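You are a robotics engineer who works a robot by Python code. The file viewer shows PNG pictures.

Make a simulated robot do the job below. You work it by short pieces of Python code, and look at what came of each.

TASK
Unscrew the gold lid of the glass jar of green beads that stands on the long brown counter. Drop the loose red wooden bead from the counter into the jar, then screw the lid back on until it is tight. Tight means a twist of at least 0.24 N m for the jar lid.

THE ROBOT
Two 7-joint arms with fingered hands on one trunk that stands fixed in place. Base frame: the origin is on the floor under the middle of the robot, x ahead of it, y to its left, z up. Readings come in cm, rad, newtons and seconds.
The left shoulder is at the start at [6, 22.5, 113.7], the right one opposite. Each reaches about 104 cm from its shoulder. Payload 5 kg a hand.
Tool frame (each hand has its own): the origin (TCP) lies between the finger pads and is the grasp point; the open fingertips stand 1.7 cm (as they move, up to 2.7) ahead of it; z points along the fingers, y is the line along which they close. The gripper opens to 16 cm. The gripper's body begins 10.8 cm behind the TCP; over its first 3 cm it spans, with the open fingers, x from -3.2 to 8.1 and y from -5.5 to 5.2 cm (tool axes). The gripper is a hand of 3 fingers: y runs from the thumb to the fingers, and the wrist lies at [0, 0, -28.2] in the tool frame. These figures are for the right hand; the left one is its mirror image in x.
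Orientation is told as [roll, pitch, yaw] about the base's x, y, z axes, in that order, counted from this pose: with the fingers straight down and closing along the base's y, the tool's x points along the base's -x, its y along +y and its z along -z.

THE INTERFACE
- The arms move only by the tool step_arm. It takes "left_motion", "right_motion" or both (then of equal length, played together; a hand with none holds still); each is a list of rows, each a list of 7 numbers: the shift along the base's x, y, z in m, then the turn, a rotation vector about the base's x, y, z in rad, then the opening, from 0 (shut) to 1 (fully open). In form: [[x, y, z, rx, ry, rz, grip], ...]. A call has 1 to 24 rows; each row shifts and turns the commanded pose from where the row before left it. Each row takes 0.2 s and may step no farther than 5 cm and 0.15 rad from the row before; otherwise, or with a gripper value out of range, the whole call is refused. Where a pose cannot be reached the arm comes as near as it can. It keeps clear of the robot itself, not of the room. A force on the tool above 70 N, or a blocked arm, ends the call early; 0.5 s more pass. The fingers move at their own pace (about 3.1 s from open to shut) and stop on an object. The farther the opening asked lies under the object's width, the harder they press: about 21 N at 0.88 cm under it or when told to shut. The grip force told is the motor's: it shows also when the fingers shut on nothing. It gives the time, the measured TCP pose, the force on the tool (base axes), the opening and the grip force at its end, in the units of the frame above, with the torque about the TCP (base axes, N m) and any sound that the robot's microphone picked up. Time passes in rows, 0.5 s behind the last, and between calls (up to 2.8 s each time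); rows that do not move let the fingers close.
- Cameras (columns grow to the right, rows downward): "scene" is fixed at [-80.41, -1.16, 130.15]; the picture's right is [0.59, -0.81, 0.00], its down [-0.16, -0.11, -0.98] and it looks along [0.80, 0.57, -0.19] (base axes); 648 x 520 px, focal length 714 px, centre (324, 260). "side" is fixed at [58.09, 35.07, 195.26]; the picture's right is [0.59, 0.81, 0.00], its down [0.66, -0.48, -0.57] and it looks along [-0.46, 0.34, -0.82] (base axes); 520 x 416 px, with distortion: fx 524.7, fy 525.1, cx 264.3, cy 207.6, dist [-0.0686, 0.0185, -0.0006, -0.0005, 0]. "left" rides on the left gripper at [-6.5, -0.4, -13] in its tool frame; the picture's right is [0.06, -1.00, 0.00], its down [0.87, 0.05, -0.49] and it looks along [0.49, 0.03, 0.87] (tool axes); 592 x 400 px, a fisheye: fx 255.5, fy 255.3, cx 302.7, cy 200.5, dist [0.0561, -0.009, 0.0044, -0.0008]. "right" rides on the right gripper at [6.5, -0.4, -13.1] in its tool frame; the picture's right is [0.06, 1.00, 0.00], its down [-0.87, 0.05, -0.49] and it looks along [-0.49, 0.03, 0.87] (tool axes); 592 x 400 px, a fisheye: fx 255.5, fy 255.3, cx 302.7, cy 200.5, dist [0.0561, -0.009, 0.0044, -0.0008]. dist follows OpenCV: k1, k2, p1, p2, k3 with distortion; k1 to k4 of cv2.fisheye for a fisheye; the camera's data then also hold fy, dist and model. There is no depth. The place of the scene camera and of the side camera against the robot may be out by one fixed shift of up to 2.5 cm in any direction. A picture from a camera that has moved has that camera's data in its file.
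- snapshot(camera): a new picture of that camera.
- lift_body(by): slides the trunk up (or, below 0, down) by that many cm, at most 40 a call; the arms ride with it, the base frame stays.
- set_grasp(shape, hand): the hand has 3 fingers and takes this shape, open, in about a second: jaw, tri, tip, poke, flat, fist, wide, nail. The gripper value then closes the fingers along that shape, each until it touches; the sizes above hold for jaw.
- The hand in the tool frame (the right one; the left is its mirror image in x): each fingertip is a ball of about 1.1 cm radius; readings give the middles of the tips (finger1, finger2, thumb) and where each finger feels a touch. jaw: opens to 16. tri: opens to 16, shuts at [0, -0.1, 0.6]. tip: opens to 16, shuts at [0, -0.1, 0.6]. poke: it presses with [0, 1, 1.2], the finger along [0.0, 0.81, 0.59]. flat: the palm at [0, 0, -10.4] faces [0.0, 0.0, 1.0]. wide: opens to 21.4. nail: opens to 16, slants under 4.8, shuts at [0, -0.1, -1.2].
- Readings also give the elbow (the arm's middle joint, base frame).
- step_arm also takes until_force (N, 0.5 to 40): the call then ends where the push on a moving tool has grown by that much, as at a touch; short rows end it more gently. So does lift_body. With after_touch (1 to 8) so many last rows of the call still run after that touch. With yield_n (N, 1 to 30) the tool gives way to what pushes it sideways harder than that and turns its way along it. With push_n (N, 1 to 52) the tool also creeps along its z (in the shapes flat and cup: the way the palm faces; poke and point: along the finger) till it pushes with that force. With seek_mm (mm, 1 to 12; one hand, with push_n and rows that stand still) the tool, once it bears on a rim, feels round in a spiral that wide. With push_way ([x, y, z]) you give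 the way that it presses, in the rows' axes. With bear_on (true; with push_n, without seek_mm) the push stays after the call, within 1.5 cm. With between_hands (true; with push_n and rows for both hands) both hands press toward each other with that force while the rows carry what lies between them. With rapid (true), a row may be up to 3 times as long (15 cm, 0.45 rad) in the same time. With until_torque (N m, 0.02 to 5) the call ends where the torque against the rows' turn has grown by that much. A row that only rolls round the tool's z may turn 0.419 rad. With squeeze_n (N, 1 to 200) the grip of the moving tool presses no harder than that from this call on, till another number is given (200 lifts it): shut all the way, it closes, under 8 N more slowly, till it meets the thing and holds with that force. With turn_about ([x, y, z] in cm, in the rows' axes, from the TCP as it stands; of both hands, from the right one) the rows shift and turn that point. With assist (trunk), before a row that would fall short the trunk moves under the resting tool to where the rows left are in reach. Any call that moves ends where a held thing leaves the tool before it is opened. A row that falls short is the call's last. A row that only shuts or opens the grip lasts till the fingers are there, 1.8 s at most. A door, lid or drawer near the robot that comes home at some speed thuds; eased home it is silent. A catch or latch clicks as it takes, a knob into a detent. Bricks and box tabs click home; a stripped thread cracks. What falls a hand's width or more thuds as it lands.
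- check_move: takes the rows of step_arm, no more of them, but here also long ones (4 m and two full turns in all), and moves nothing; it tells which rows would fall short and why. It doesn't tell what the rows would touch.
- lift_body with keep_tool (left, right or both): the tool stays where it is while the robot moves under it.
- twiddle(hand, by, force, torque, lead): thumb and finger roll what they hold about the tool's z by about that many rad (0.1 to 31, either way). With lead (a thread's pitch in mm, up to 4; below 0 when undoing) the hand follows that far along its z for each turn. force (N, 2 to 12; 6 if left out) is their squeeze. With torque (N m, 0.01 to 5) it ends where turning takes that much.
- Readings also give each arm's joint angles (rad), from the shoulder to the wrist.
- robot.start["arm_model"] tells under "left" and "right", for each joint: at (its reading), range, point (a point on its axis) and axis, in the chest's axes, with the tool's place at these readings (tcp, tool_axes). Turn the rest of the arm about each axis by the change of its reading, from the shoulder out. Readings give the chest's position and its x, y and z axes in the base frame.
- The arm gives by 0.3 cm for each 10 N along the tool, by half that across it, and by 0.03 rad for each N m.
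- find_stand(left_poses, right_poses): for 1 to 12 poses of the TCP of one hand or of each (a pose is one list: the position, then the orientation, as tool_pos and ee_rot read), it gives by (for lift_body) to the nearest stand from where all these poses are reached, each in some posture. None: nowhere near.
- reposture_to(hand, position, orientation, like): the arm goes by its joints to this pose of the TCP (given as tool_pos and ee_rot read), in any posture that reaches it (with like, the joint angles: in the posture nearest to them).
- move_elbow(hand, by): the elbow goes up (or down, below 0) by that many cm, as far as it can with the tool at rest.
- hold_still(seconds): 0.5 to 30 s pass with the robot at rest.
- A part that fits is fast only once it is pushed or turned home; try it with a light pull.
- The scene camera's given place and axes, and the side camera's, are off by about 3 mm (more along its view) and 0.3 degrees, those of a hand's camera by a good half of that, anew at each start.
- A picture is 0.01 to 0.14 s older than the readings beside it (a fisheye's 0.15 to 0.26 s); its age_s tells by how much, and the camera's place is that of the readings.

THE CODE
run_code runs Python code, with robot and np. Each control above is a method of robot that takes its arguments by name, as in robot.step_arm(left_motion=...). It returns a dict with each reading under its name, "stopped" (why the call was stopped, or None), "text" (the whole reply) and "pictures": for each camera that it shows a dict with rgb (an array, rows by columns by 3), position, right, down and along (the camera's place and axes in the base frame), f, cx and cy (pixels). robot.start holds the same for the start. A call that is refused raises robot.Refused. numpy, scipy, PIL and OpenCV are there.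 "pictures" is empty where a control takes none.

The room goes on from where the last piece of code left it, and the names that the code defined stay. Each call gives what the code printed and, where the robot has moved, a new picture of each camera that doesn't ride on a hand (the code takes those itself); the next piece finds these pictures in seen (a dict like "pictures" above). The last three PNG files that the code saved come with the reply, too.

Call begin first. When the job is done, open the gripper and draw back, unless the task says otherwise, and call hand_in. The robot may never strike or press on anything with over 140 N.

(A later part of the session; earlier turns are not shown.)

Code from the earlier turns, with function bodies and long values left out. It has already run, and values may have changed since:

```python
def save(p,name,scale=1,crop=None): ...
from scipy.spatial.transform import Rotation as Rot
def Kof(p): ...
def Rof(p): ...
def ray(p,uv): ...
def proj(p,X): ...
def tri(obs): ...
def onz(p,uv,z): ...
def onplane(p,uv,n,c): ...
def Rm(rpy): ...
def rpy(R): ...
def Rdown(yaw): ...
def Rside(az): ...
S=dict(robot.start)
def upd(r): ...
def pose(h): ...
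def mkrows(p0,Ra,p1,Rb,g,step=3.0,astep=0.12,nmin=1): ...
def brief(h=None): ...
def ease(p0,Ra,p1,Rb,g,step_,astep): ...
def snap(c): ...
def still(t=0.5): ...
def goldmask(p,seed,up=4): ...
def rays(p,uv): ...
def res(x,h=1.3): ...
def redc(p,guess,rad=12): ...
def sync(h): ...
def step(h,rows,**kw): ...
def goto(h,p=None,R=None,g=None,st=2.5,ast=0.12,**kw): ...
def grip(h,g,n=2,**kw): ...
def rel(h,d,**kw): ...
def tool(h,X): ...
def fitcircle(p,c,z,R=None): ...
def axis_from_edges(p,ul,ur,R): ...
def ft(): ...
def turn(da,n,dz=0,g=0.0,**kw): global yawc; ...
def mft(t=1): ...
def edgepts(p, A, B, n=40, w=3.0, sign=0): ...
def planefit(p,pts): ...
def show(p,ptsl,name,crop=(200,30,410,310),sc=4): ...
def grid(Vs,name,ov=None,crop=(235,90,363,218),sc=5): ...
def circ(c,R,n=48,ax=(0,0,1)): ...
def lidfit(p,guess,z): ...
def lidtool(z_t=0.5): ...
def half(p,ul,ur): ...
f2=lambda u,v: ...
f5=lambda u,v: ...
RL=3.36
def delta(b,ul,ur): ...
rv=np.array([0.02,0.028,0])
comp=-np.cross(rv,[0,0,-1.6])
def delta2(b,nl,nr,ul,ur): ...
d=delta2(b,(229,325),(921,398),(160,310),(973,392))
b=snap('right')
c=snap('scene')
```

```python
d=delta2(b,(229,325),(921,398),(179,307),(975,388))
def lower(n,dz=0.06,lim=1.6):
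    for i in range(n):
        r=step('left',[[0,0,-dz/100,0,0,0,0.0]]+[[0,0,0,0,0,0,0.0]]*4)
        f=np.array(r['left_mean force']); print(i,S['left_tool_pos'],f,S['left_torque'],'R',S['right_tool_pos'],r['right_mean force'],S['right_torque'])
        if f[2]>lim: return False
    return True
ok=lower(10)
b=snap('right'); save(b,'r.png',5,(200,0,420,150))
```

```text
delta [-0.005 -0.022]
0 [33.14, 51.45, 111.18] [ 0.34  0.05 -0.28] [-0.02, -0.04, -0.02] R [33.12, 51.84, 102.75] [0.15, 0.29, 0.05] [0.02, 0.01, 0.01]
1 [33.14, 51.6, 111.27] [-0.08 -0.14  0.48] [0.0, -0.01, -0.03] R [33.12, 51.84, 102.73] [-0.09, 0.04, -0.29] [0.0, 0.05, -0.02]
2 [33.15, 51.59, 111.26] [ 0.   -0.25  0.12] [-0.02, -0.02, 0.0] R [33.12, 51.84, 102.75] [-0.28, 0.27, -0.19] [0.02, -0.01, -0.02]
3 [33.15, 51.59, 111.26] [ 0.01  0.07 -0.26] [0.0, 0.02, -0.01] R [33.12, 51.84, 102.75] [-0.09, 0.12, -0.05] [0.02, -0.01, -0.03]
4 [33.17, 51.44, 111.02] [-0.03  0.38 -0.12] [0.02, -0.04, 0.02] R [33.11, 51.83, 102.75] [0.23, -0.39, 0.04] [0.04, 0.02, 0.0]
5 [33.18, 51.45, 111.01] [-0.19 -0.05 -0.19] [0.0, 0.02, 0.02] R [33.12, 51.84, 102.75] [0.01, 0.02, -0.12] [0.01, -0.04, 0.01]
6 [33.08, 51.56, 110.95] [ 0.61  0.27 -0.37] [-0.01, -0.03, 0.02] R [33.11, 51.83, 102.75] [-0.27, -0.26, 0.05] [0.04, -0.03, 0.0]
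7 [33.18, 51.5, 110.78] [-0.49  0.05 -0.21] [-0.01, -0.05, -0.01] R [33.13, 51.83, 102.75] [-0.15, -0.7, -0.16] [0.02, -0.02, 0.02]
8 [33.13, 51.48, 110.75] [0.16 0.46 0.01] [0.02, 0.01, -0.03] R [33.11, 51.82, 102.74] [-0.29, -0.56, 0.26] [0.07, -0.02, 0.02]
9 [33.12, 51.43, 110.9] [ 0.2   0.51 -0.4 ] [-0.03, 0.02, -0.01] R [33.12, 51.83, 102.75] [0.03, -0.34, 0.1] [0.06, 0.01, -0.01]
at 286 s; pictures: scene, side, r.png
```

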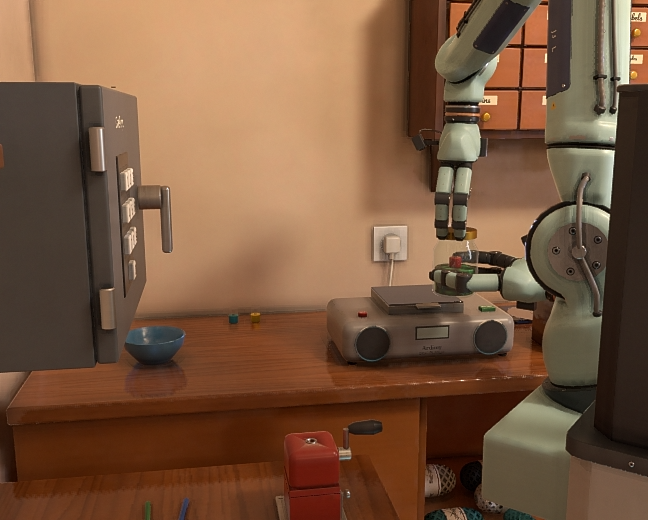

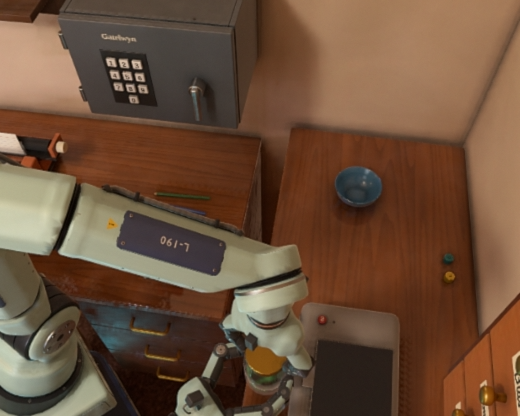

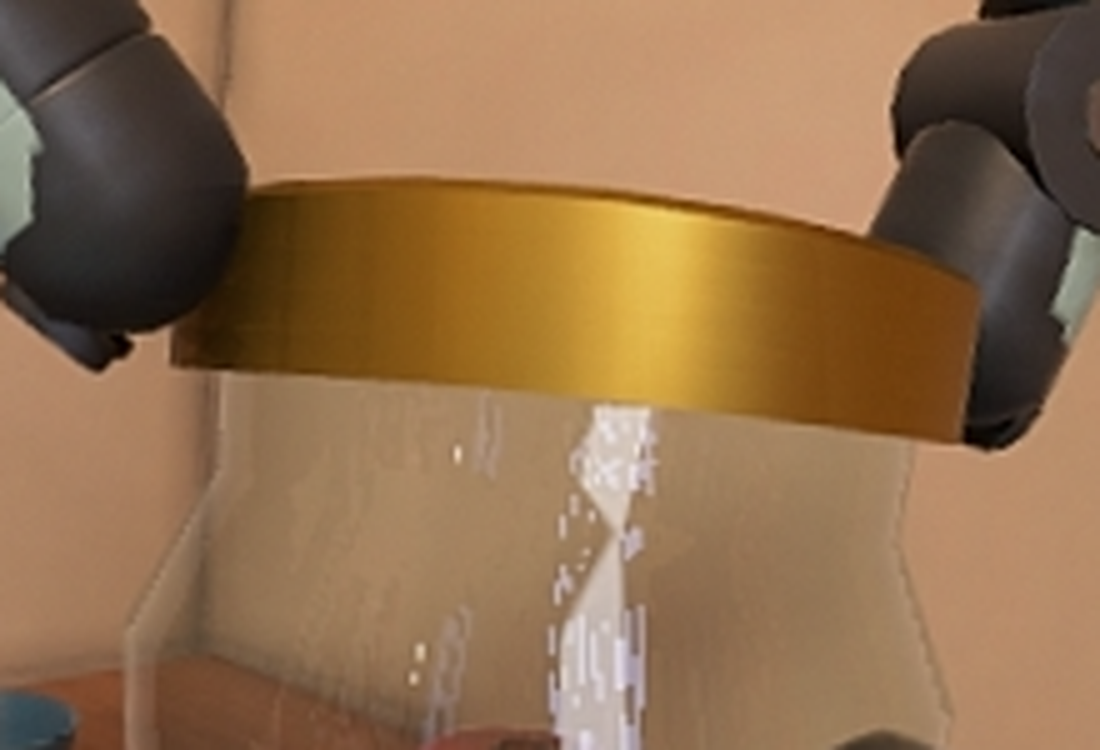

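```python
ok=lower(12,lim=1.5)
b=snap('right'); save(b,'r.png',5,(200,0,420,150))
```

```text
0 [33.14, 51.46, 110.87] [ 0.12  0.15 -0.24] [-0.01, 0.0, -0.02] R [33.12, 51.84, 102.75] [-0.11, -0.3, -0.06] [0.02, 0.02, 0.03]
1 [33.11, 51.57, 110.66] [-0.18  0.17 -0.45] [-0.04, -0.02, 0.0] R [33.12, 51.83, 102.75] [-0.1, -0.02, 0.03] [0.0, 0.01, 0.0]
2 [33.11, 51.57, 110.66] [-0.07 -0.13 -0.34] [-0.01, 0.02, -0.01] R [33.12, 51.84, 102.75] [0.02, -0.19, 0.0] [0.04, -0.02, 0.01]
3 [33.28, 51.64, 110.56] [-0.45 -0.3  -0.59] [-0.02, 0.03, 0.0] R [33.13, 51.84, 102.76] [0.23, 0.14, 0.24] [0.01, -0.05, 0.01]
4 [33.33, 51.59, 110.52] [-0.89 -0.02 -0.18] [-0.03, 0.09, -0.02] R [33.14, 51.83, 102.74] [0.96, -0.24, -0.11] [0.06, 0.04, 0.03]
5 [33.11, 51.5, 110.48] [-0.7   0.27  0.25] [0.0, 0.05, -0.03] R [33.12, 51.83, 102.74] [0.36, -0.25, -0.04] [0.1, -0.02, 0.03]
6 [33.12, 51.68, 110.29] [-0.69 -0.17  2.19] [-0.01, 0.06, -0.05] R [33.12, 51.86, 102.72] [0.58, -0.01, -0.26] [-0.01, 0.01, 0.08]
at 294 s; pictures: scene, side, r.png
```

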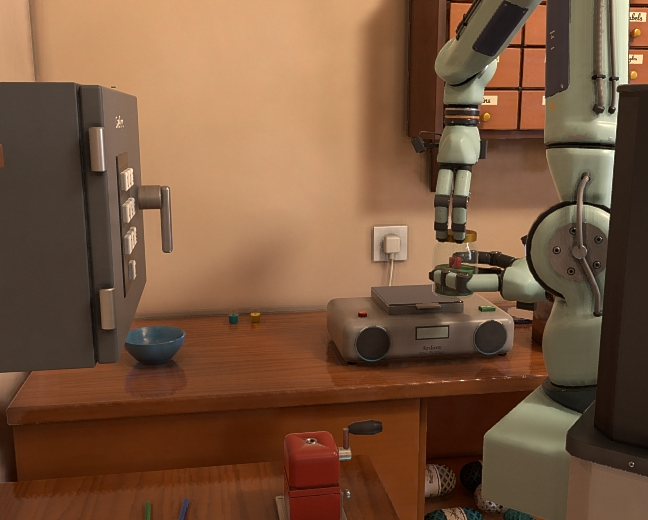

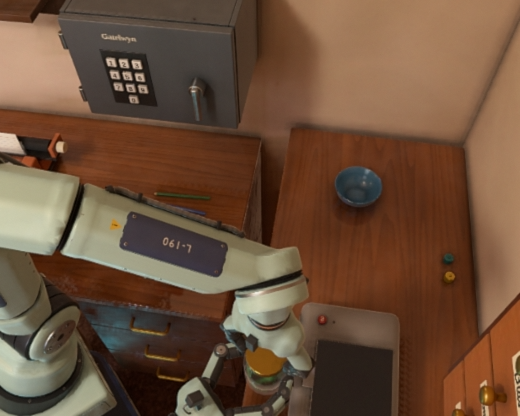

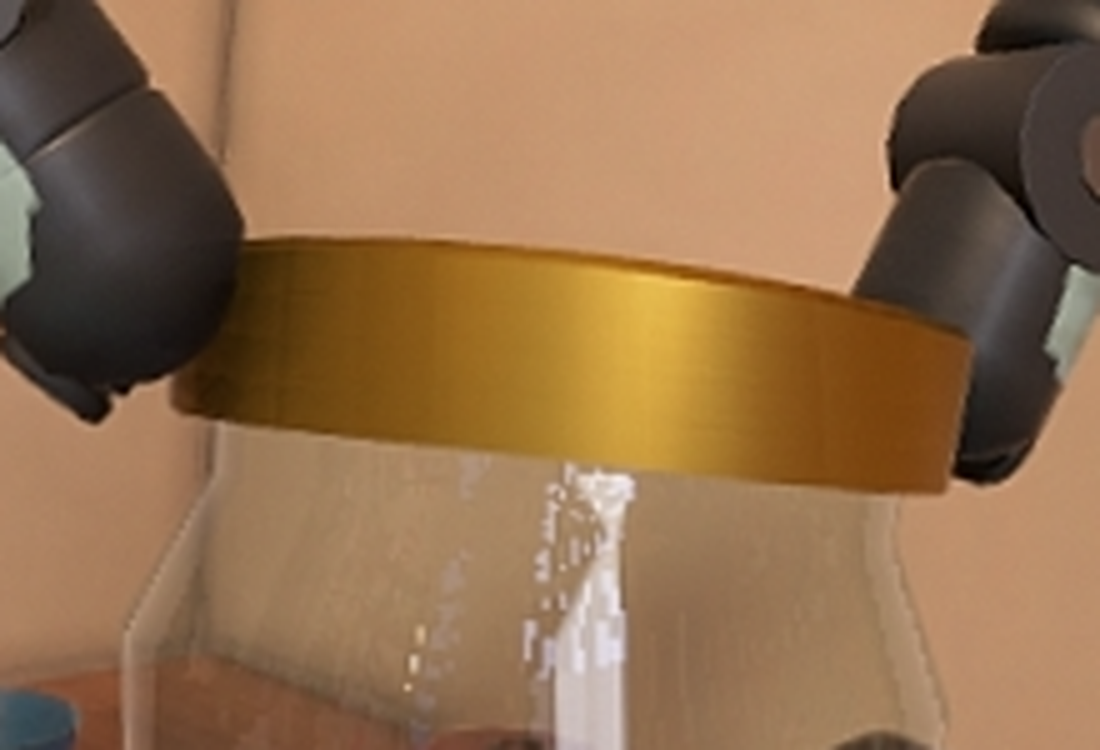

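```python
E=np.array([0.04,-0.3,0.]); yawc=1.888
def screw(da,n,pitch=0.45,corr=(0,0,0),**kw):
    global E,yawc
    rows=[]; Rz=Rot.from_rotvec([0,0,da/n]).as_matrix(); e=E.copy()
    for i in range(n):
        e2=Rz@e; d=-(e2-e)+np.array([0,0,pitch*da/n/(2*np.pi)])+np.array(corr)/n; e=e2
        rows.append(list(d/100)+[0,0,da/n,0.0])
    y0=rpy(pose('left')[1])[2]
    r=step('left',rows,**kw)
    dy=(rpy(pose('left')[1])[2]-y0+np.pi)%(2*np.pi)-np.pi
    E=Rot.from_rotvec([0,0,dy]).as_matrix()@E; yawc+=dy; ft(); return r
for i in range(4):
    r=screw(-0.1,2); f=mft()
    if abs(S['left_torque'][2])>0.15: break
b=snap('right'); save(b,'r.png',5,(200,0,420,150))
```

```text
yawc 1.80 L [ 33.15  51.64 110.25] [ 0.018 -0.034  1.788] F [-1.0, 0.1, 3.1] T [0.03, 0.04, 0.03] w 6.12 | R [33.14, 51.87, 102.7] F [-0.1, -0.8, 0.3] T [0.05, -0.01, -0.03] w 6.69 j7 2.178
   mean L [-0.4, 0.32, 2.54] R [0.24, -0.3, 0.17] TL [0.02, 0.04, 0.04] TR [0.03, 0.02, -0.04] cmd [ 33.229  51.567 110.363]
yawc 1.70 L [ 33.11  51.44 110.28] [ 0.013 -0.038  1.685] F [-1.7, 0.1, 1.8] T [-0.01, 0.06, 0.03] w 6.12 | R [33.15, 51.84, 102.76] F [0.6, -0.4, 0.2] T [0.06, 0.05, -0.03] w 6.69 j7 2.101
   mean L [-1.29, 0.5, 1.69] R [1.01, -0.32, -0.47] TL [0.03, 0.13, 0.03] TR [-0.02, 0.04, -0.03] cmd [ 33.26   51.567 110.356]
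yawc 1.60 L [ 33.17  51.45 110.37] [ 0.017 -0.03   1.586] F [-1.6, 0.0, 1.1] T [0.05, 0.06, 0.08] w 6.12 | R [33.15, 51.85, 102.72] F [1.2, -1.4, 0.3] T [0.05, 0.02, -0.03] w 6.69 j7 2.028
   mean L [-1.35, 0.61, 1.5] R [1.37, -0.53, 0.17] TL [0.01, 0.08, 0.06] TR [0.02, 0.02, -0.03] cmd [ 33.29   51.564 110.349]
yawc 1.49 L [ 33.18  51.4  110.4 ] [ 0.017 -0.035  1.482] F [-0.8, 0.3, 0.8] T [0.04, 0.09, 0.02] w 6.12 | R [33.14, 51.84, 102.75] F [1.2, -0.6, -0.7] T [0.04, -0.02, -0.07] w 6.69 j7 1.943
   mean L [-0.64, 0.75, 0.9] R [0.72, -0.58, -0.05] TL [0.04, 0.03, 0.02] TR [0.06, -0.03, -0.02] cmd [ 33.319  51.557 110.341]
at 301 s; pictures: scene, side, r.png
```

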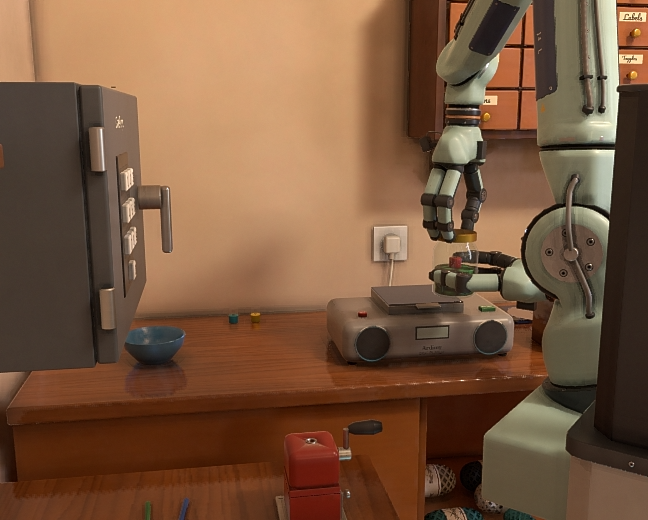

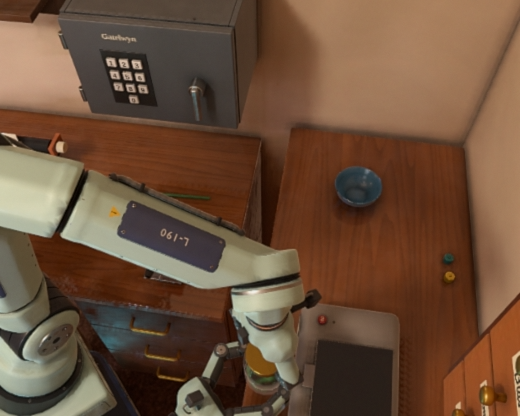

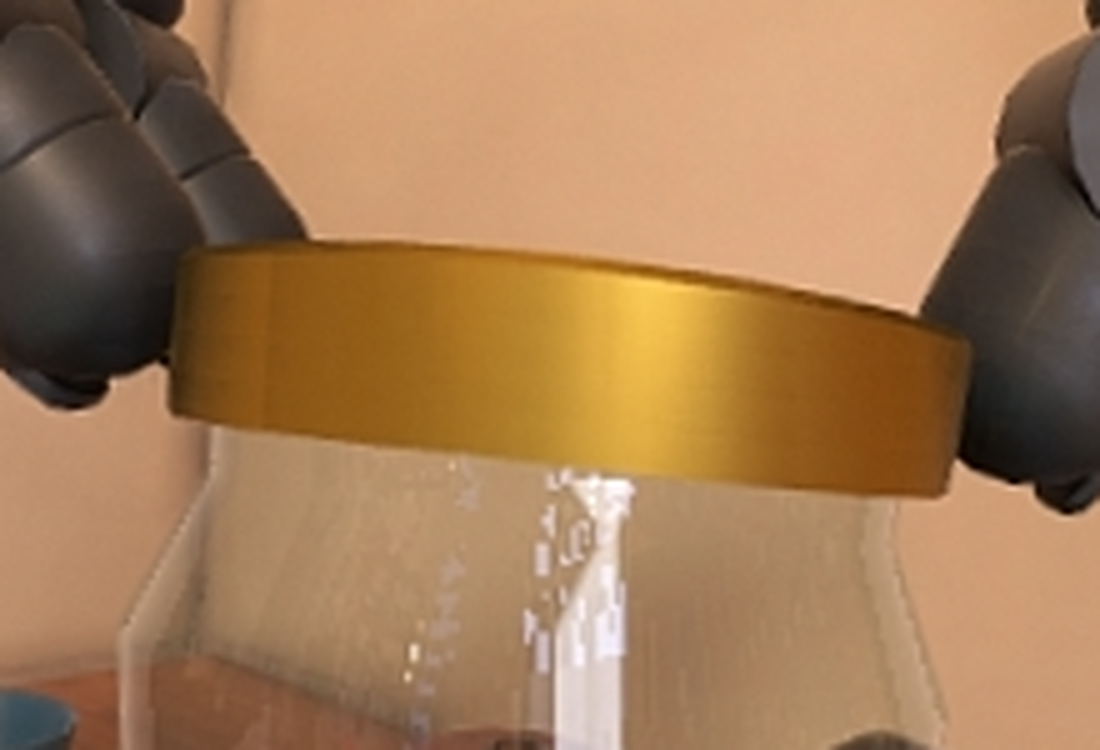

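```python
def corr_of(f,fz=1.0): return np.clip(np.array([0.03*f[0],0.035*f[1],0.03*(f[2]-fz)]),-0.1,0.1)
for i in range(6):
    r=screw(-0.3,4,corr=corr_of(f)); f=mft()
    if abs(S['left_torque'][2])>0.15 or np.linalg.norm(f)>7: break
b=snap('right'); save(b,'r.png',2)
a,lt,R_,e=lidtool(); print(lt,R_,e,S['left_fingertips'],S['left_touch']); save(a,'l.png',4,(150,70,450,290))
```

```text
yawc 1.19 L [ 33.37  51.51 110.35] [ 0.013 -0.034  1.18 ] F [-0.9, 1.1, 1.0] T [0.05, 0.07, 0.07] w 6.12 | R [33.14, 51.86, 102.74] F [1.0, -1.8, 0.1] T [0.03, -0.02, -0.05] w 6.69 j7 1.693
   mean L [-0.82, 0.37, 1.97] R [0.48, -0.2, 0.11] TL [0.09, 0.07, 0.03] TR [0.07, -0.06, -0.04] cmd [ 33.383  51.548 110.317]
yawc 0.89 L [ 33.42  51.51 110.35] [ 0.015 -0.035  0.882] F [0.1, -1.7, 1.7] T [0.0, 0.0, 0.07] w 6.1 | R [33.12, 51.87, 102.74] F [-0.2, 0.5, -0.6] T [0.02, -0.01, -0.06] w 6.69 j7 1.431
   mean L [0.59, -0.63, 1.05] R [-0.61, 0.78, 0.42] TL [0.01, 0.0, 0.03] TR [0.01, -0.04, -0.05] cmd [ 33.427  51.501 110.324]
yawc 0.59 L [ 33.47  51.51 110.32] [ 0.013 -0.034  0.582] F [0.3, -0.1, 0.7] T [0.03, -0.02, 0.08] w 6.11 | R [33.13, 51.89, 102.74] F [0.2, -0.2, -0.5] T [0.02, 0.01, -0.06] w 6.69 j7 1.152
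   mean L [-0.09, -0.26, 0.86] R [0.26, 0.37, -0.12] TL [-0.03, -0.01, 0.03] TR [-0.02, 0.03, -0.01] cmd [ 33.492  51.402 110.304]
yawc 0.28 L [ 33.44  51.36 110.22] [ 0.011 -0.036  0.28 ] F [0.4, -0.8, 0.6] T [-0.06, -0.03, 0.07] w 6.11 | R [33.11, 51.91, 102.74] F [-0.4, 1.3, -0.3] T [0.0, 0.03, -0.06] w 6.69 j7 0.85
   mean L [0.13, -1.29, 0.75] R [-0.06, 1.49, 0.04] TL [-0.06, -0.02, 0.06] TR [-0.03, 0.0, -0.03] cmd [ 33.512  51.305 110.279]
yawc -0.02 L [ 33.37  51.11 110.2 ] [ 0.017 -0.031 -0.02 ] F [0.5, -1.1, 1.6] T [-0.05, -0.05, 0.06] w 6.11 | R [33.08, 51.89, 102.73] F [-1.3, 1.2, -0.3] T [0.01, -0.04, -0.08] w 6.7 j7 0.571
   mean L [0.88, -1.6, 1.82] R [-0.95, 1.5, 0.05] TL [-0.09, -0.06, 0.06] TR [-0.02, -0.03, -0.01] cmd [ 33.511  51.17  110.25 ]
yawc -0.32 L [ 33.49  51.   110.31] [ 0.012 -0.033 -0.321] F [0.3, 0.0, 1.2] T [-0.06, -0.02, 0.04] w 6.11 | R [33.14, 51.87, 102.76] F [-0.4, -0.2, -0.5] T [0.01, -0.02, -0.03] w 6.7 j7 0.274
   mean L [0.49, -0.97, 0.53] R [-0.08, 0.82, -0.07] TL [-0.02, 0.02, 0.04] TR [-0.04, -0.04, -0.07] cmd [ 33.507  51.029 110.253]
[0.289 0.408 0.495] 3.340095337009167 0.09482208000692356 [[-1.46, 3.9, 0.63], [1.52, 4.2, 0.63], [0.02, -4.19, 0.5]] [[-1.09, 3.29, 0.82], [1.51, 3.46, 0.56], [0.11, -3.36, 0.5]]
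at 314 s; pictures: scene, side, r.png, l.png
```

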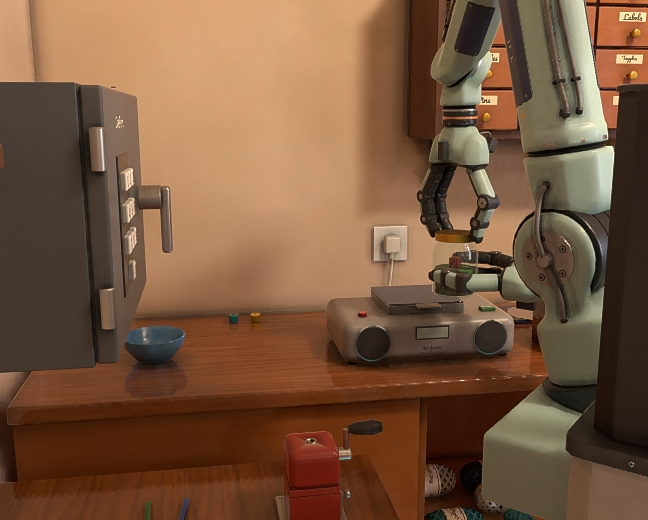

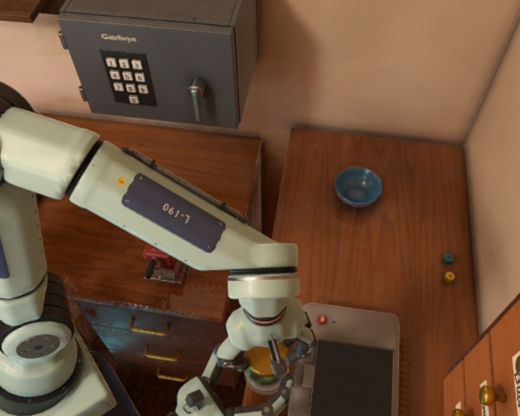

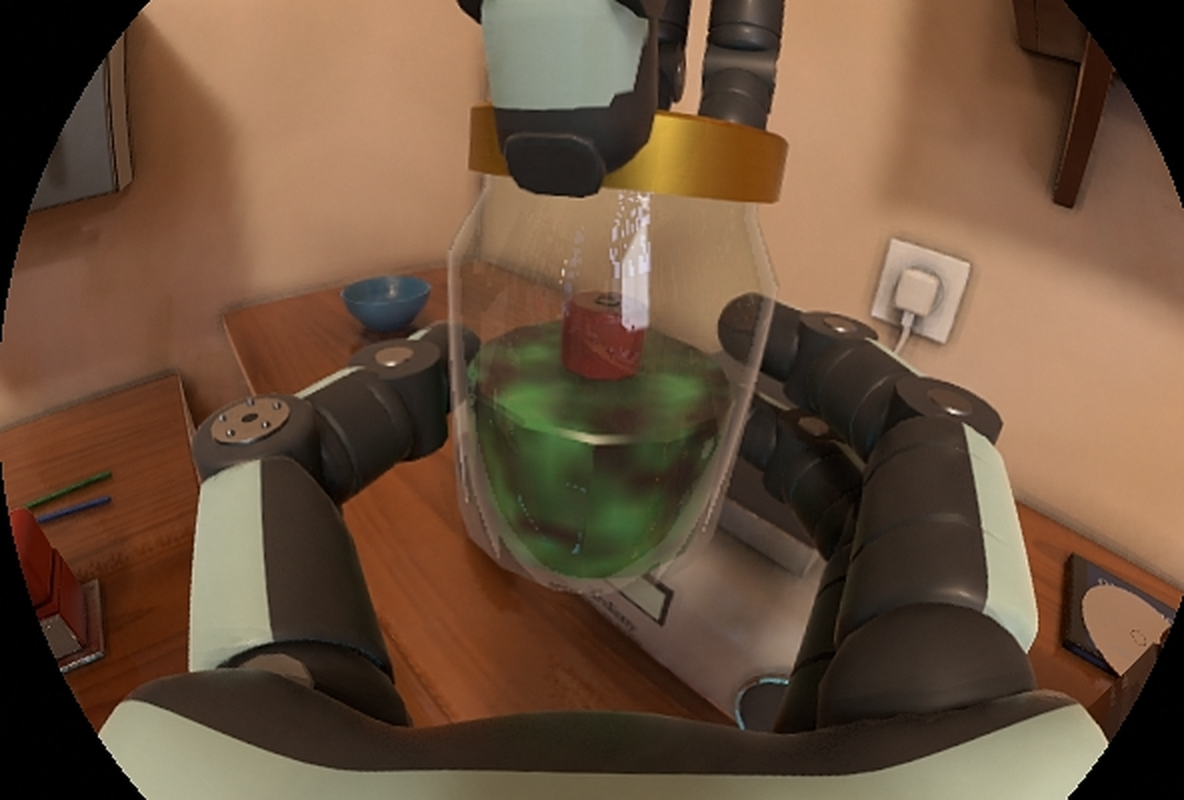

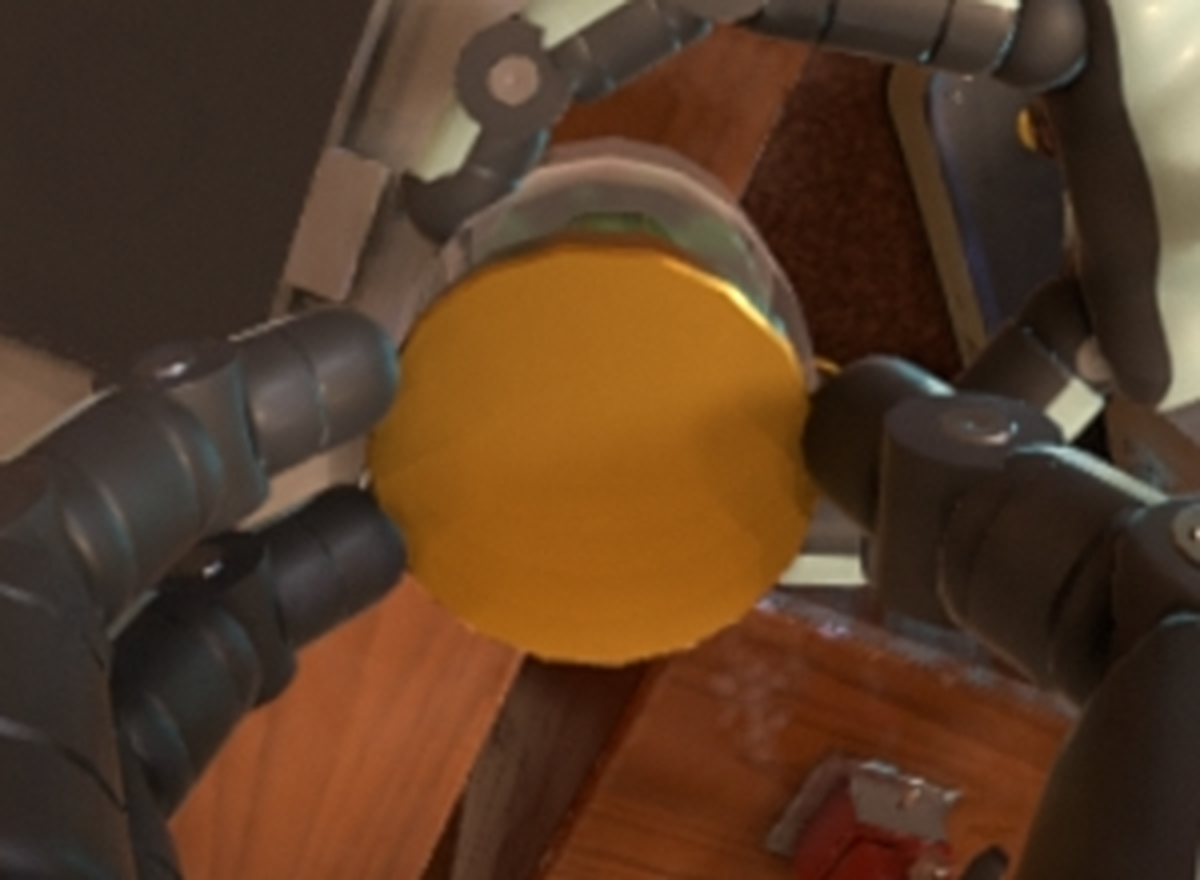

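```python
p,R=pose('left'); LC=p+R@np.array([0.33,0.22,0.5]); print(LC)
step('left',[[0,0,0,0,0,0,g] for g in (0.36,0.40,0.44,0.5,0.56)]); sync('left'); brief()
goto('left',[LC[0],LC[1],LC[2]+0.15],Rdown(0.6),ast=0.12); still(); brief('left')
a,lt,R_,e=lidtool(0.15); print(lt,R_,e); save(a,'l.png',4,(150,70,450,290))
b=snap('right'); save(b,'r.png',2)
```

```text
[ 33.265  51.302 109.801]
left t 316.6 pos [33.49, 51.01, 110.29] rot [0.01, -0.034, -0.321] F [-0.6, -0.4, 0.0] T [0.01, 0.02, 0.01] w 8.78 gf 0.0 j [1.333, -0.202, 0.616, 2.054, -0.466, 1.171, 0.274]
right t 316.6 pos [33.12, 51.86, 102.76] rot [1.622, 1.539, 0.054] F [-0.2, 0.1, -0.3] T [0.02, 0.01, 0.03] w 6.71 gf 21.3 j [-0.087, 1.946, 1.223, 1.742, -0.023, -0.433, -0.119]
left t 319.4 pos [33.26, 51.39, 109.76] rot [0.01, -0.002, 0.601] F [0.4, 0.0, 0.0] T [-0.02, -0.03, 0.0] w 8.79 gf 0.1 j [1.522, -0.204, 0.789, 2.04, -0.471, 1.189, 1.185]
[0.167 0.048 0.148] 3.402619117496804 0.1547431760527712
at 319 s; pictures: scene, side, l.png, r.png
```

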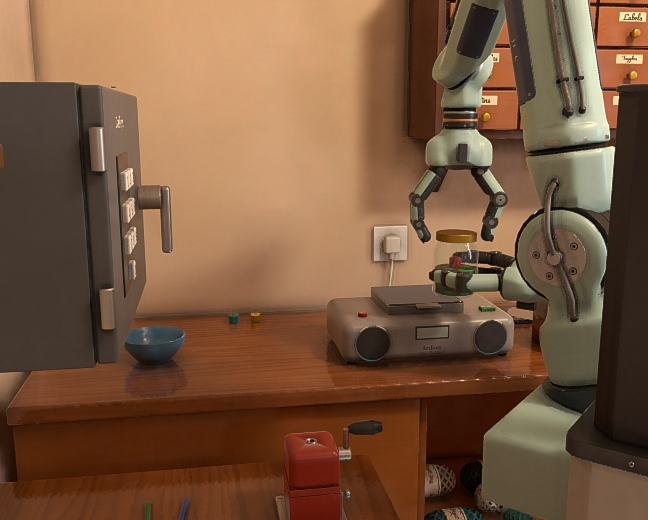

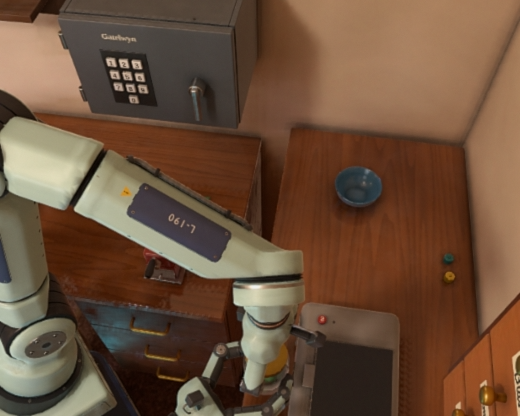

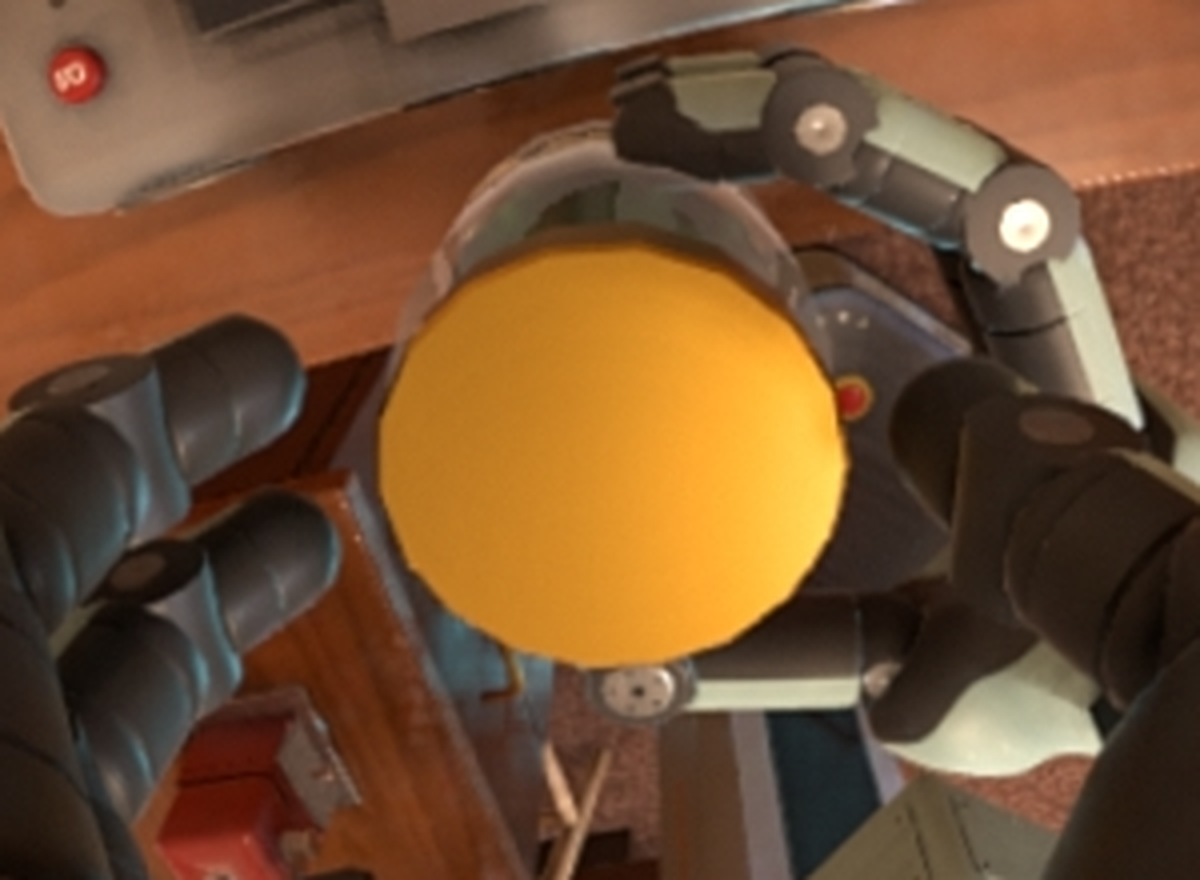

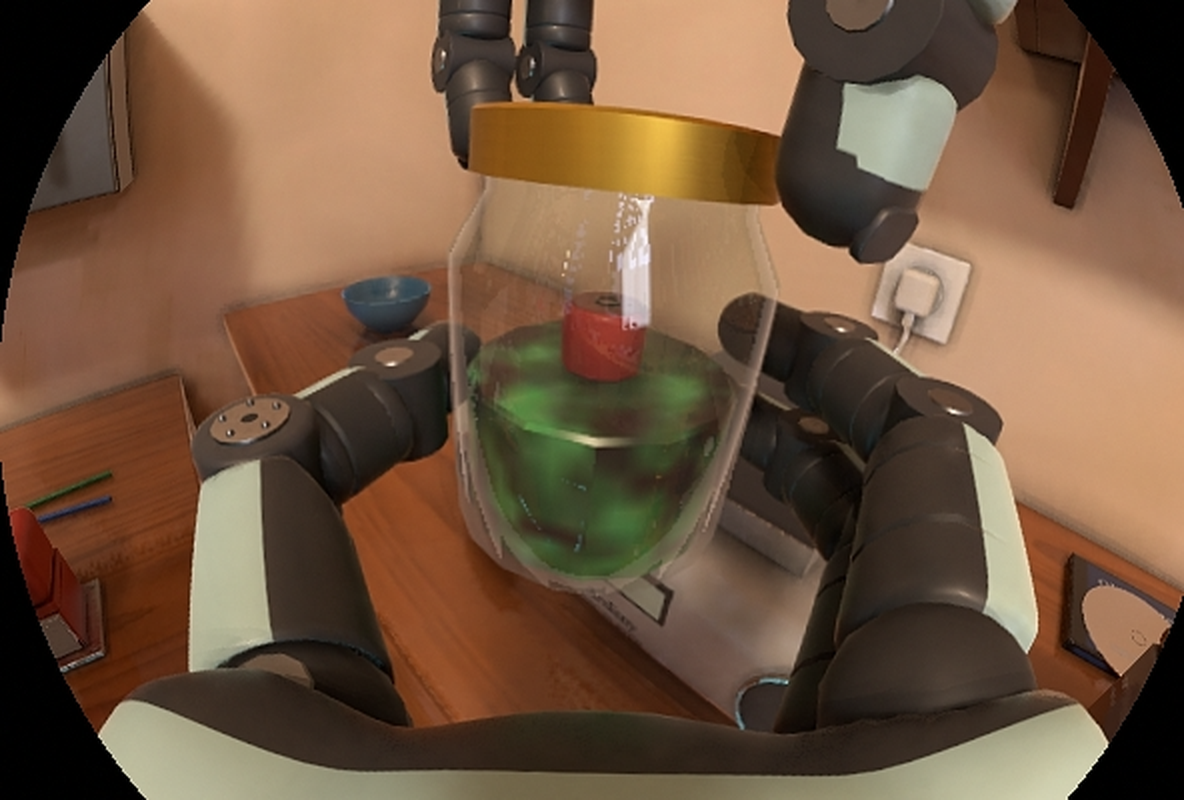

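```python
p,R=pose('left'); dv=R@np.array([0.2,-0.38,-0.12])
step('left',[list(dv/100)+[-0.006,-0.003,0,0.56]]); still()
step('left',[[0,0,0,0,0,0,g] for g in (0.48,0.44,0.42,0.40,0.38,0.34,0.0,0.0)]); f=mft(); brief(); print(S['left_fingertips'],S['left_touch'])
a=snap('left'); save(a,'l.png',4,(150,70,450,290))
p,R=pose('left'); E=R@np.array([0.03,0.1,0]); E[2]=0; yawc=0.6
for i in range(6):
    r=screw(-0.3,4,corr=corr_of(f,0.5)); f=mft()
    if abs(S['left_torque'][2])>0.13 or np.linalg.norm(f)>7: break
b=snap('right'); save(b,'r.png',2)
```

```text
mean L [0.28, -0.68, -0.31] R [-0.24, 0.83, -0.06] TL [0.01, 0.0, -0.02] TR [-0.01, 0.03, 0.0] cmd [ 33.315  50.875 110.067]
left t 324.1 pos [33.24, 50.98, 110.06] rot [-0.001, -0.001, 0.6] F [0.3, -0.6, 0.0] T [0.01, 0.0, -0.02] w 6.29 gf 20.9 j [1.513, -0.213, 0.78, 2.044, -0.456, 1.194, 1.171]
right t 324.1 pos [33.11, 51.95, 102.85] rot [1.607, 1.54, 0.037] F [0.0, 1.0, 0.3] T [-0.01, 0.03, 0.0] w 6.71 gf 20.9 j [-0.087, 1.944, 1.223, 1.742, -0.021, -0.435, -0.119]
[[-1.49, 4.19, 0.54], [1.51, 4.28, 0.6], [0.0, -4.27, 0.34]] [[-1.34, 3.52, 0.49], [1.1, 3.71, 0.64], [0.07, -3.33, 0.42]]
yawc 0.30 L [ 33.22  50.94 110.05] [-0.004  0.003  0.303] F [-0.2, -0.6, 0.6] T [-0.03, 0.08, 0.06] w 6.29 | R [33.14, 51.93, 102.86] F [1.5, -0.1, 0.2] T [0.0, 0.07, -0.04] w 6.71 j7 0.895
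   mean L [-0.71, -0.87, 0.05] R [1.04, 0.83, 0.04] TL [-0.08, 0.02, 0.07] TR [-0.04, 0.04, -0.05] cmd [ 33.301  50.83  110.021]
yawc -0.00 L [ 33.26  50.91 109.97] [-0.003  0.008  0.   ] F [-1.0, 0.0, 0.2] T [0.03, 0.04, 0.05] w 6.25 | R [33.15, 51.93, 102.82] F [1.1, -0.1, 0.2] T [0.0, 0.08, 0.0] w 6.71 j7 0.62
   mean L [-1.52, -0.12, 0.03] R [1.67, -0.28, 0.27] TL [0.01, 0.02, 0.03] TR [0.04, 0.1, -0.03] cmd [ 33.251  50.786 109.986]
yawc -0.30 L [ 33.09  50.83 109.87] [-0.002  0.006 -0.295] F [-2.3, -0.1, -0.1] T [-0.02, 0.02, 0.04] w 6.25 | R [33.14, 51.94, 102.81] F [2.0, 0.9, -0.6] T [-0.01, 0.06, -0.04] w 6.71 j7 0.33
   mean L [-1.44, -0.43, 0.82] R [1.41, 0.38, 0.27] TL [0.02, 0.02, 0.08] TR [0.01, 0.09, 0.0] cmd [ 33.175  50.777 109.95 ]
yawc -0.60 L [ 33.02  50.82 109.82] [-0.003  0.004 -0.598] F [-1.4, 0.0, 0.2] T [0.04, 0.01, 0.02] w 6.25 | R [33.13, 51.95, 102.81] F [1.5, 0.7, 0.0] T [0.02, 0.05, 0.0] w 6.7 j7 0.038
   mean L [-0.93, 0.27, 0.63] R [1.01, -0.18, 0.15] TL [0.02, 0.04, 0.04] TR [0.07, 0.03, 0.0] cmd [ 33.101  50.767 109.938]
yawc -0.90 L [ 32.94  50.92 109.87] [-0.003  0.007 -0.9  ] F [-1.0, -0.1, 0.2] T [0.01, 0.06, 0.06] w 6.25 | R [33.13, 51.92, 102.82] F [-0.2, -0.5, 0.2] T [0.0, 0.02, -0.06] w 6.71 j7 -0.248
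   mean L [-1.21, 0.14, 0.79] R [0.77, -0.33, 0.0] TL [0.03, 0.09, 0.04] TR [0.06, 0.04, -0.06] cmd [ 33.045  50.79  109.921]
yawc -1.21 L [ 32.92  50.95 109.83] [-0.001  0.002 -1.201] F [-1.5, 0.8, 0.4] T [0.01, 0.04, 0.13] w 6.25 | R [33.15, 51.92, 102.81] F [1.9, -0.5, -0.3] T [0.04, 0.04, -0.02] w 6.71 j7 -0.539
   mean L [-1.27, 0.59, 0.32] R [0.97, -0.47, 0.13] TL [-0.03, 0.04, 0.03] TR [0.07, 0.01, -0.02] cmd [ 32.986  50.817 109.908]
at 337 s; pictures: scene, side, l.png, r.png
```

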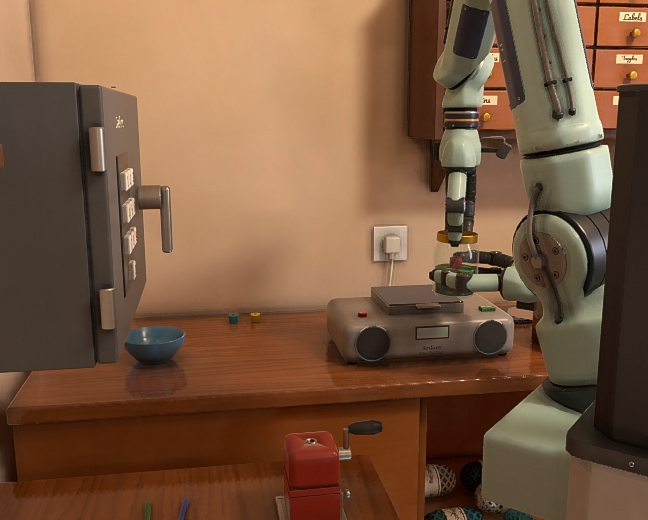

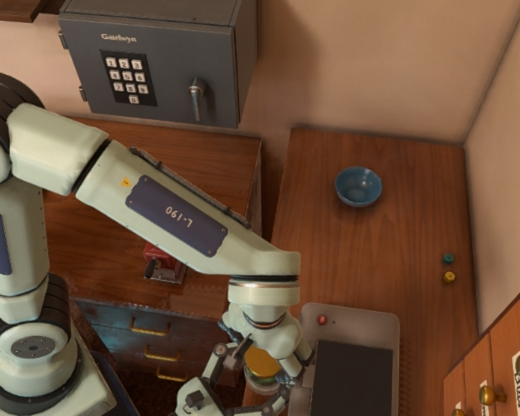

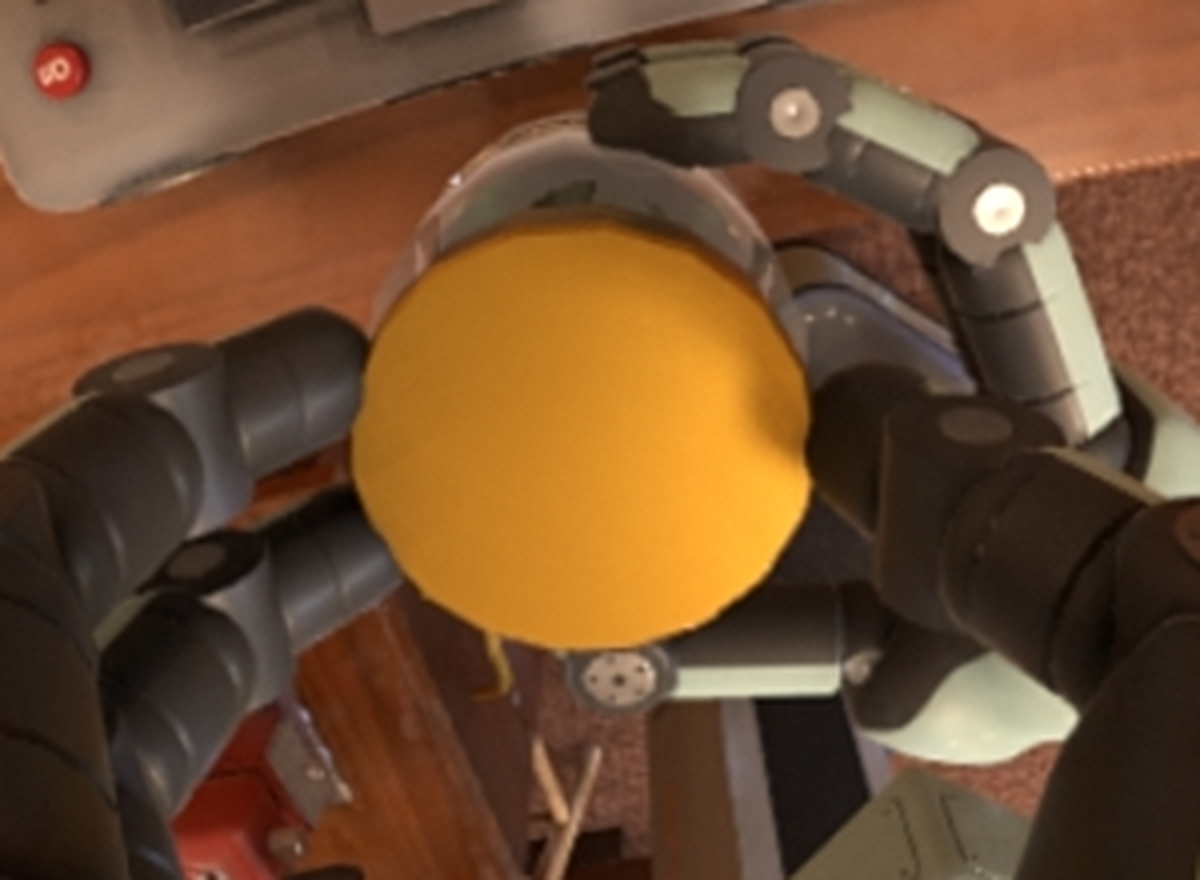

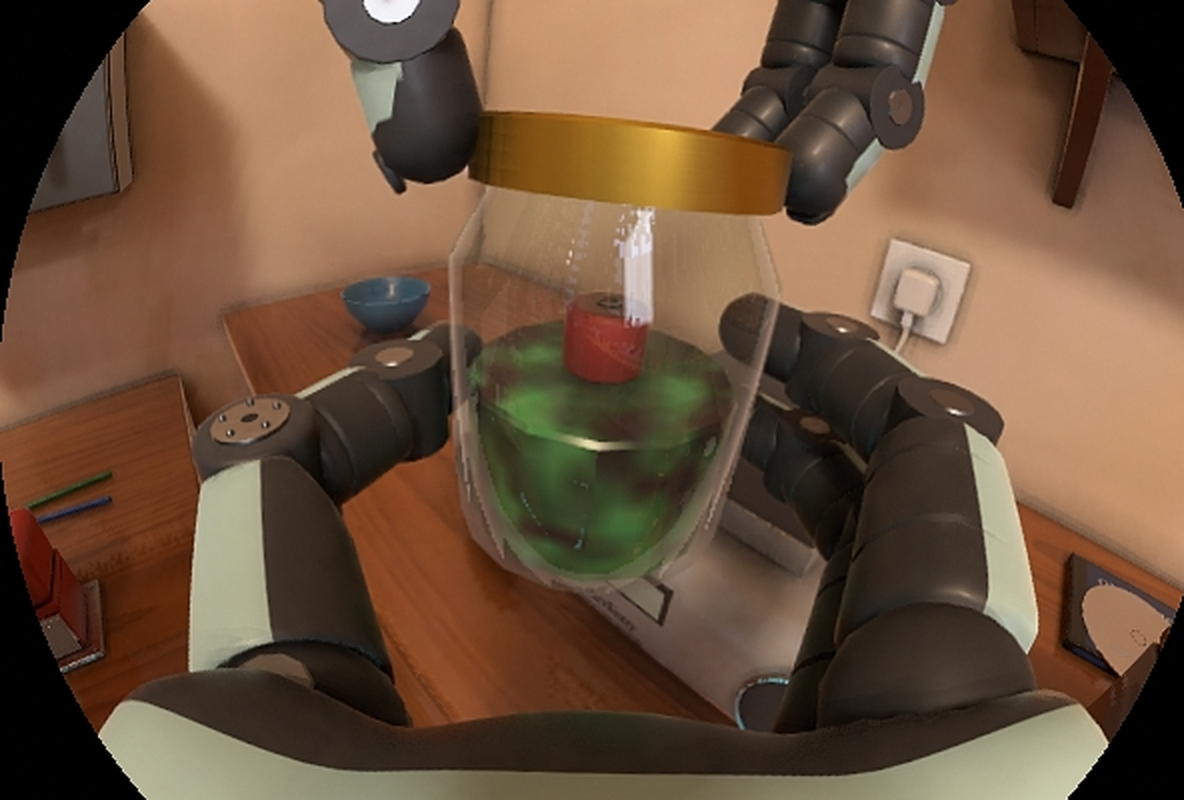

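```python
pre=b
for i in range(24):
    r=screw(-0.06,2,corr=corr_of(f,0.3)*0.5); f=np.array(S['left_ft_force'])*0.5
    T=(S['left_torque'][2]-S['right_torque'][2])/2
    if T>0.41 or np.linalg.norm(S['left_ft_force'])>8: break
for i in range(3): mft(0.5)
b=snap('right'); save(b,'r.png',2)
```

```text
yawc -1.26 L [ 32.97  51.03 110.01] [-0.006  0.004 -1.254] F [-1.1, 0.0, 0.0] T [-0.01, 0.06, 0.06] w 6.25 | R [33.12, 51.93, 102.83] F [0.8, -0.1, 0.2] T [0.0, 0.02, 0.01] w 6.71 j7 -0.588
yawc -1.32 L [ 32.82  51.1  109.78] [-0.007  0.006 -1.315] F [0.0, 0.1, -0.5] T [0.02, 0.03, 0.02] w 6.25 | R [33.08, 51.91, 102.87] F [-1.0, 0.3, -0.2] T [0.04, -0.04, -0.07] w 6.71 j7 -0.648
yawc -1.38 L [ 32.92  51.   109.75] [-0.006  0.001 -1.376] F [0.8, 0.2, -0.6] T [0.04, 0.02, 0.06] w 6.27 | R [33.13, 51.9, 102.82] F [0.0, -1.0, 0.0] T [0.05, -0.02, -0.06] w 6.71 j7 -0.712
yawc -1.44 L [ 32.97  51.03 109.73] [-0.001  0.006 -1.438] F [-0.9, 0.1, -0.8] T [-0.01, 0.09, 0.03] w 6.27 | R [33.16, 51.92, 102.82] F [0.3, 0.0, 0.3] T [0.06, 0.02, -0.02] w 6.71 j7 -0.766
yawc -1.50 L [ 32.95  51.   109.72] [-0.005  0.007 -1.494] F [-0.4, 1.3, 0.8] T [0.03, 0.09, 0.12] w 6.27 | R [33.16, 51.9, 102.82] F [1.5, -1.4, -0.4] T [0.12, 0.0, -0.1] w 6.7 j7 -0.817
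yawc -1.56 L [ 32.95  51.   109.83] [-0.006  0.002 -1.556] F [0.0, 1.3, 2.1] T [0.03, 0.07, 0.11] w 6.25 | R [33.15, 51.9, 102.82] F [0.8, -0.6, 0.5] T [0.04, 0.03, -0.09] w 6.7 j7 -0.883
yawc -1.62 L [ 32.89  51.14 109.73] [-0.005  0.004 -1.609] F [-1.2, 1.2, 1.1] T [0.07, 0.04, 0.17] w 6.25 | R [33.02, 51.81, 102.81] F [0.7, -0.7, -0.5] T [0.1, 0.0, -0.18] w 6.7 j7 -0.93
yawc -1.68 L [ 32.93  51.16 109.73] [-0.002  0.004 -1.676] F [0.0, 1.5, 0.3] T [0.04, -0.03, 0.2] w 6.21 | R [33.02, 51.79, 102.85] F [0.5, -2.6, -0.6] T [0.08, 0.05, -0.21] w 6.7 j7 -1.007
yawc -1.74 L [ 32.89  51.01 109.65] [-0.002  0.009 -1.733] F [-0.1, 1.6, -0.4] T [0.05, -0.08, 0.23] w 6.18 | R [33.02, 51.81, 102.8] F [0.7, -1.5, -1.2] T [0.06, 0.11, -0.22] w 6.7 j7 -1.063
yawc -1.80 L [ 32.9   50.99 109.65] [ 0.003  0.005 -1.792] F [0.9, 0.7, -0.5] T [0.06, -0.19, 0.24] w 6.14 | R [33.01, 51.79, 102.84] F [-1.3, -1.5, 0.5] T [0.1, 0.18, -0.23] w 6.7 j7 -1.124
yawc -1.86 L [ 32.89  51.01 109.63] [ 0.002  0.008 -1.849] F [2.1, 2.3, -0.3] T [0.02, -0.28, 0.26] w 6.07 | R [32.97, 51.82, 102.86] F [-2.5, -1.0, 0.2] T [0.09, 0.17, -0.32] w 6.7 j7 -1.178
yawc -1.91 L [ 32.92  50.94 109.67] [ 0.005  0.007 -1.908] F [2.2, -0.1, 0.3] T [0.03, -0.25, 0.37] w 6.01 | R [33.11, 51.71, 102.98] F [-1.4, -0.8, -0.8] T [0.07, 0.08, -0.38] w 6.7 j7 -1.236
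yawc -1.98 L [ 32.96  51.17 109.53] [ 0.003  0.006 -1.969] F [3.2, 1.2, 1.0] T [0.0, -0.2, 0.38] w 6.0 | R [33.15, 51.73, 102.96] F [-3.2, -1.0, 0.4] T [0.08, 0.06, -0.45] w 6.71 j7 -1.295
   mean L [2.65, 0.89, 0.14] R [-2.85, -1.06, 0.06] TL [0.0, -0.23, 0.43] TR [0.07, 0.03, -0.42] cmd [ 32.963  50.993 109.81 ]
   mean L [2.72, 1.14, 0.27] R [-2.28, -0.73, -0.12] TL [0.02, -0.23, 0.39] TR [0.09, 0.07, -0.41] cmd [ 32.963  50.993 109.81 ]
   mean L [2.1, 0.97, -0.29] R [-2.73, -0.83, 0.15] TL [0.0, -0.22, 0.4] TR [0.08, 0.04, -0.38] cmd [ 32.963  50.993 109.81 ]
at 348 s; pictures: scene, side, r.png
```

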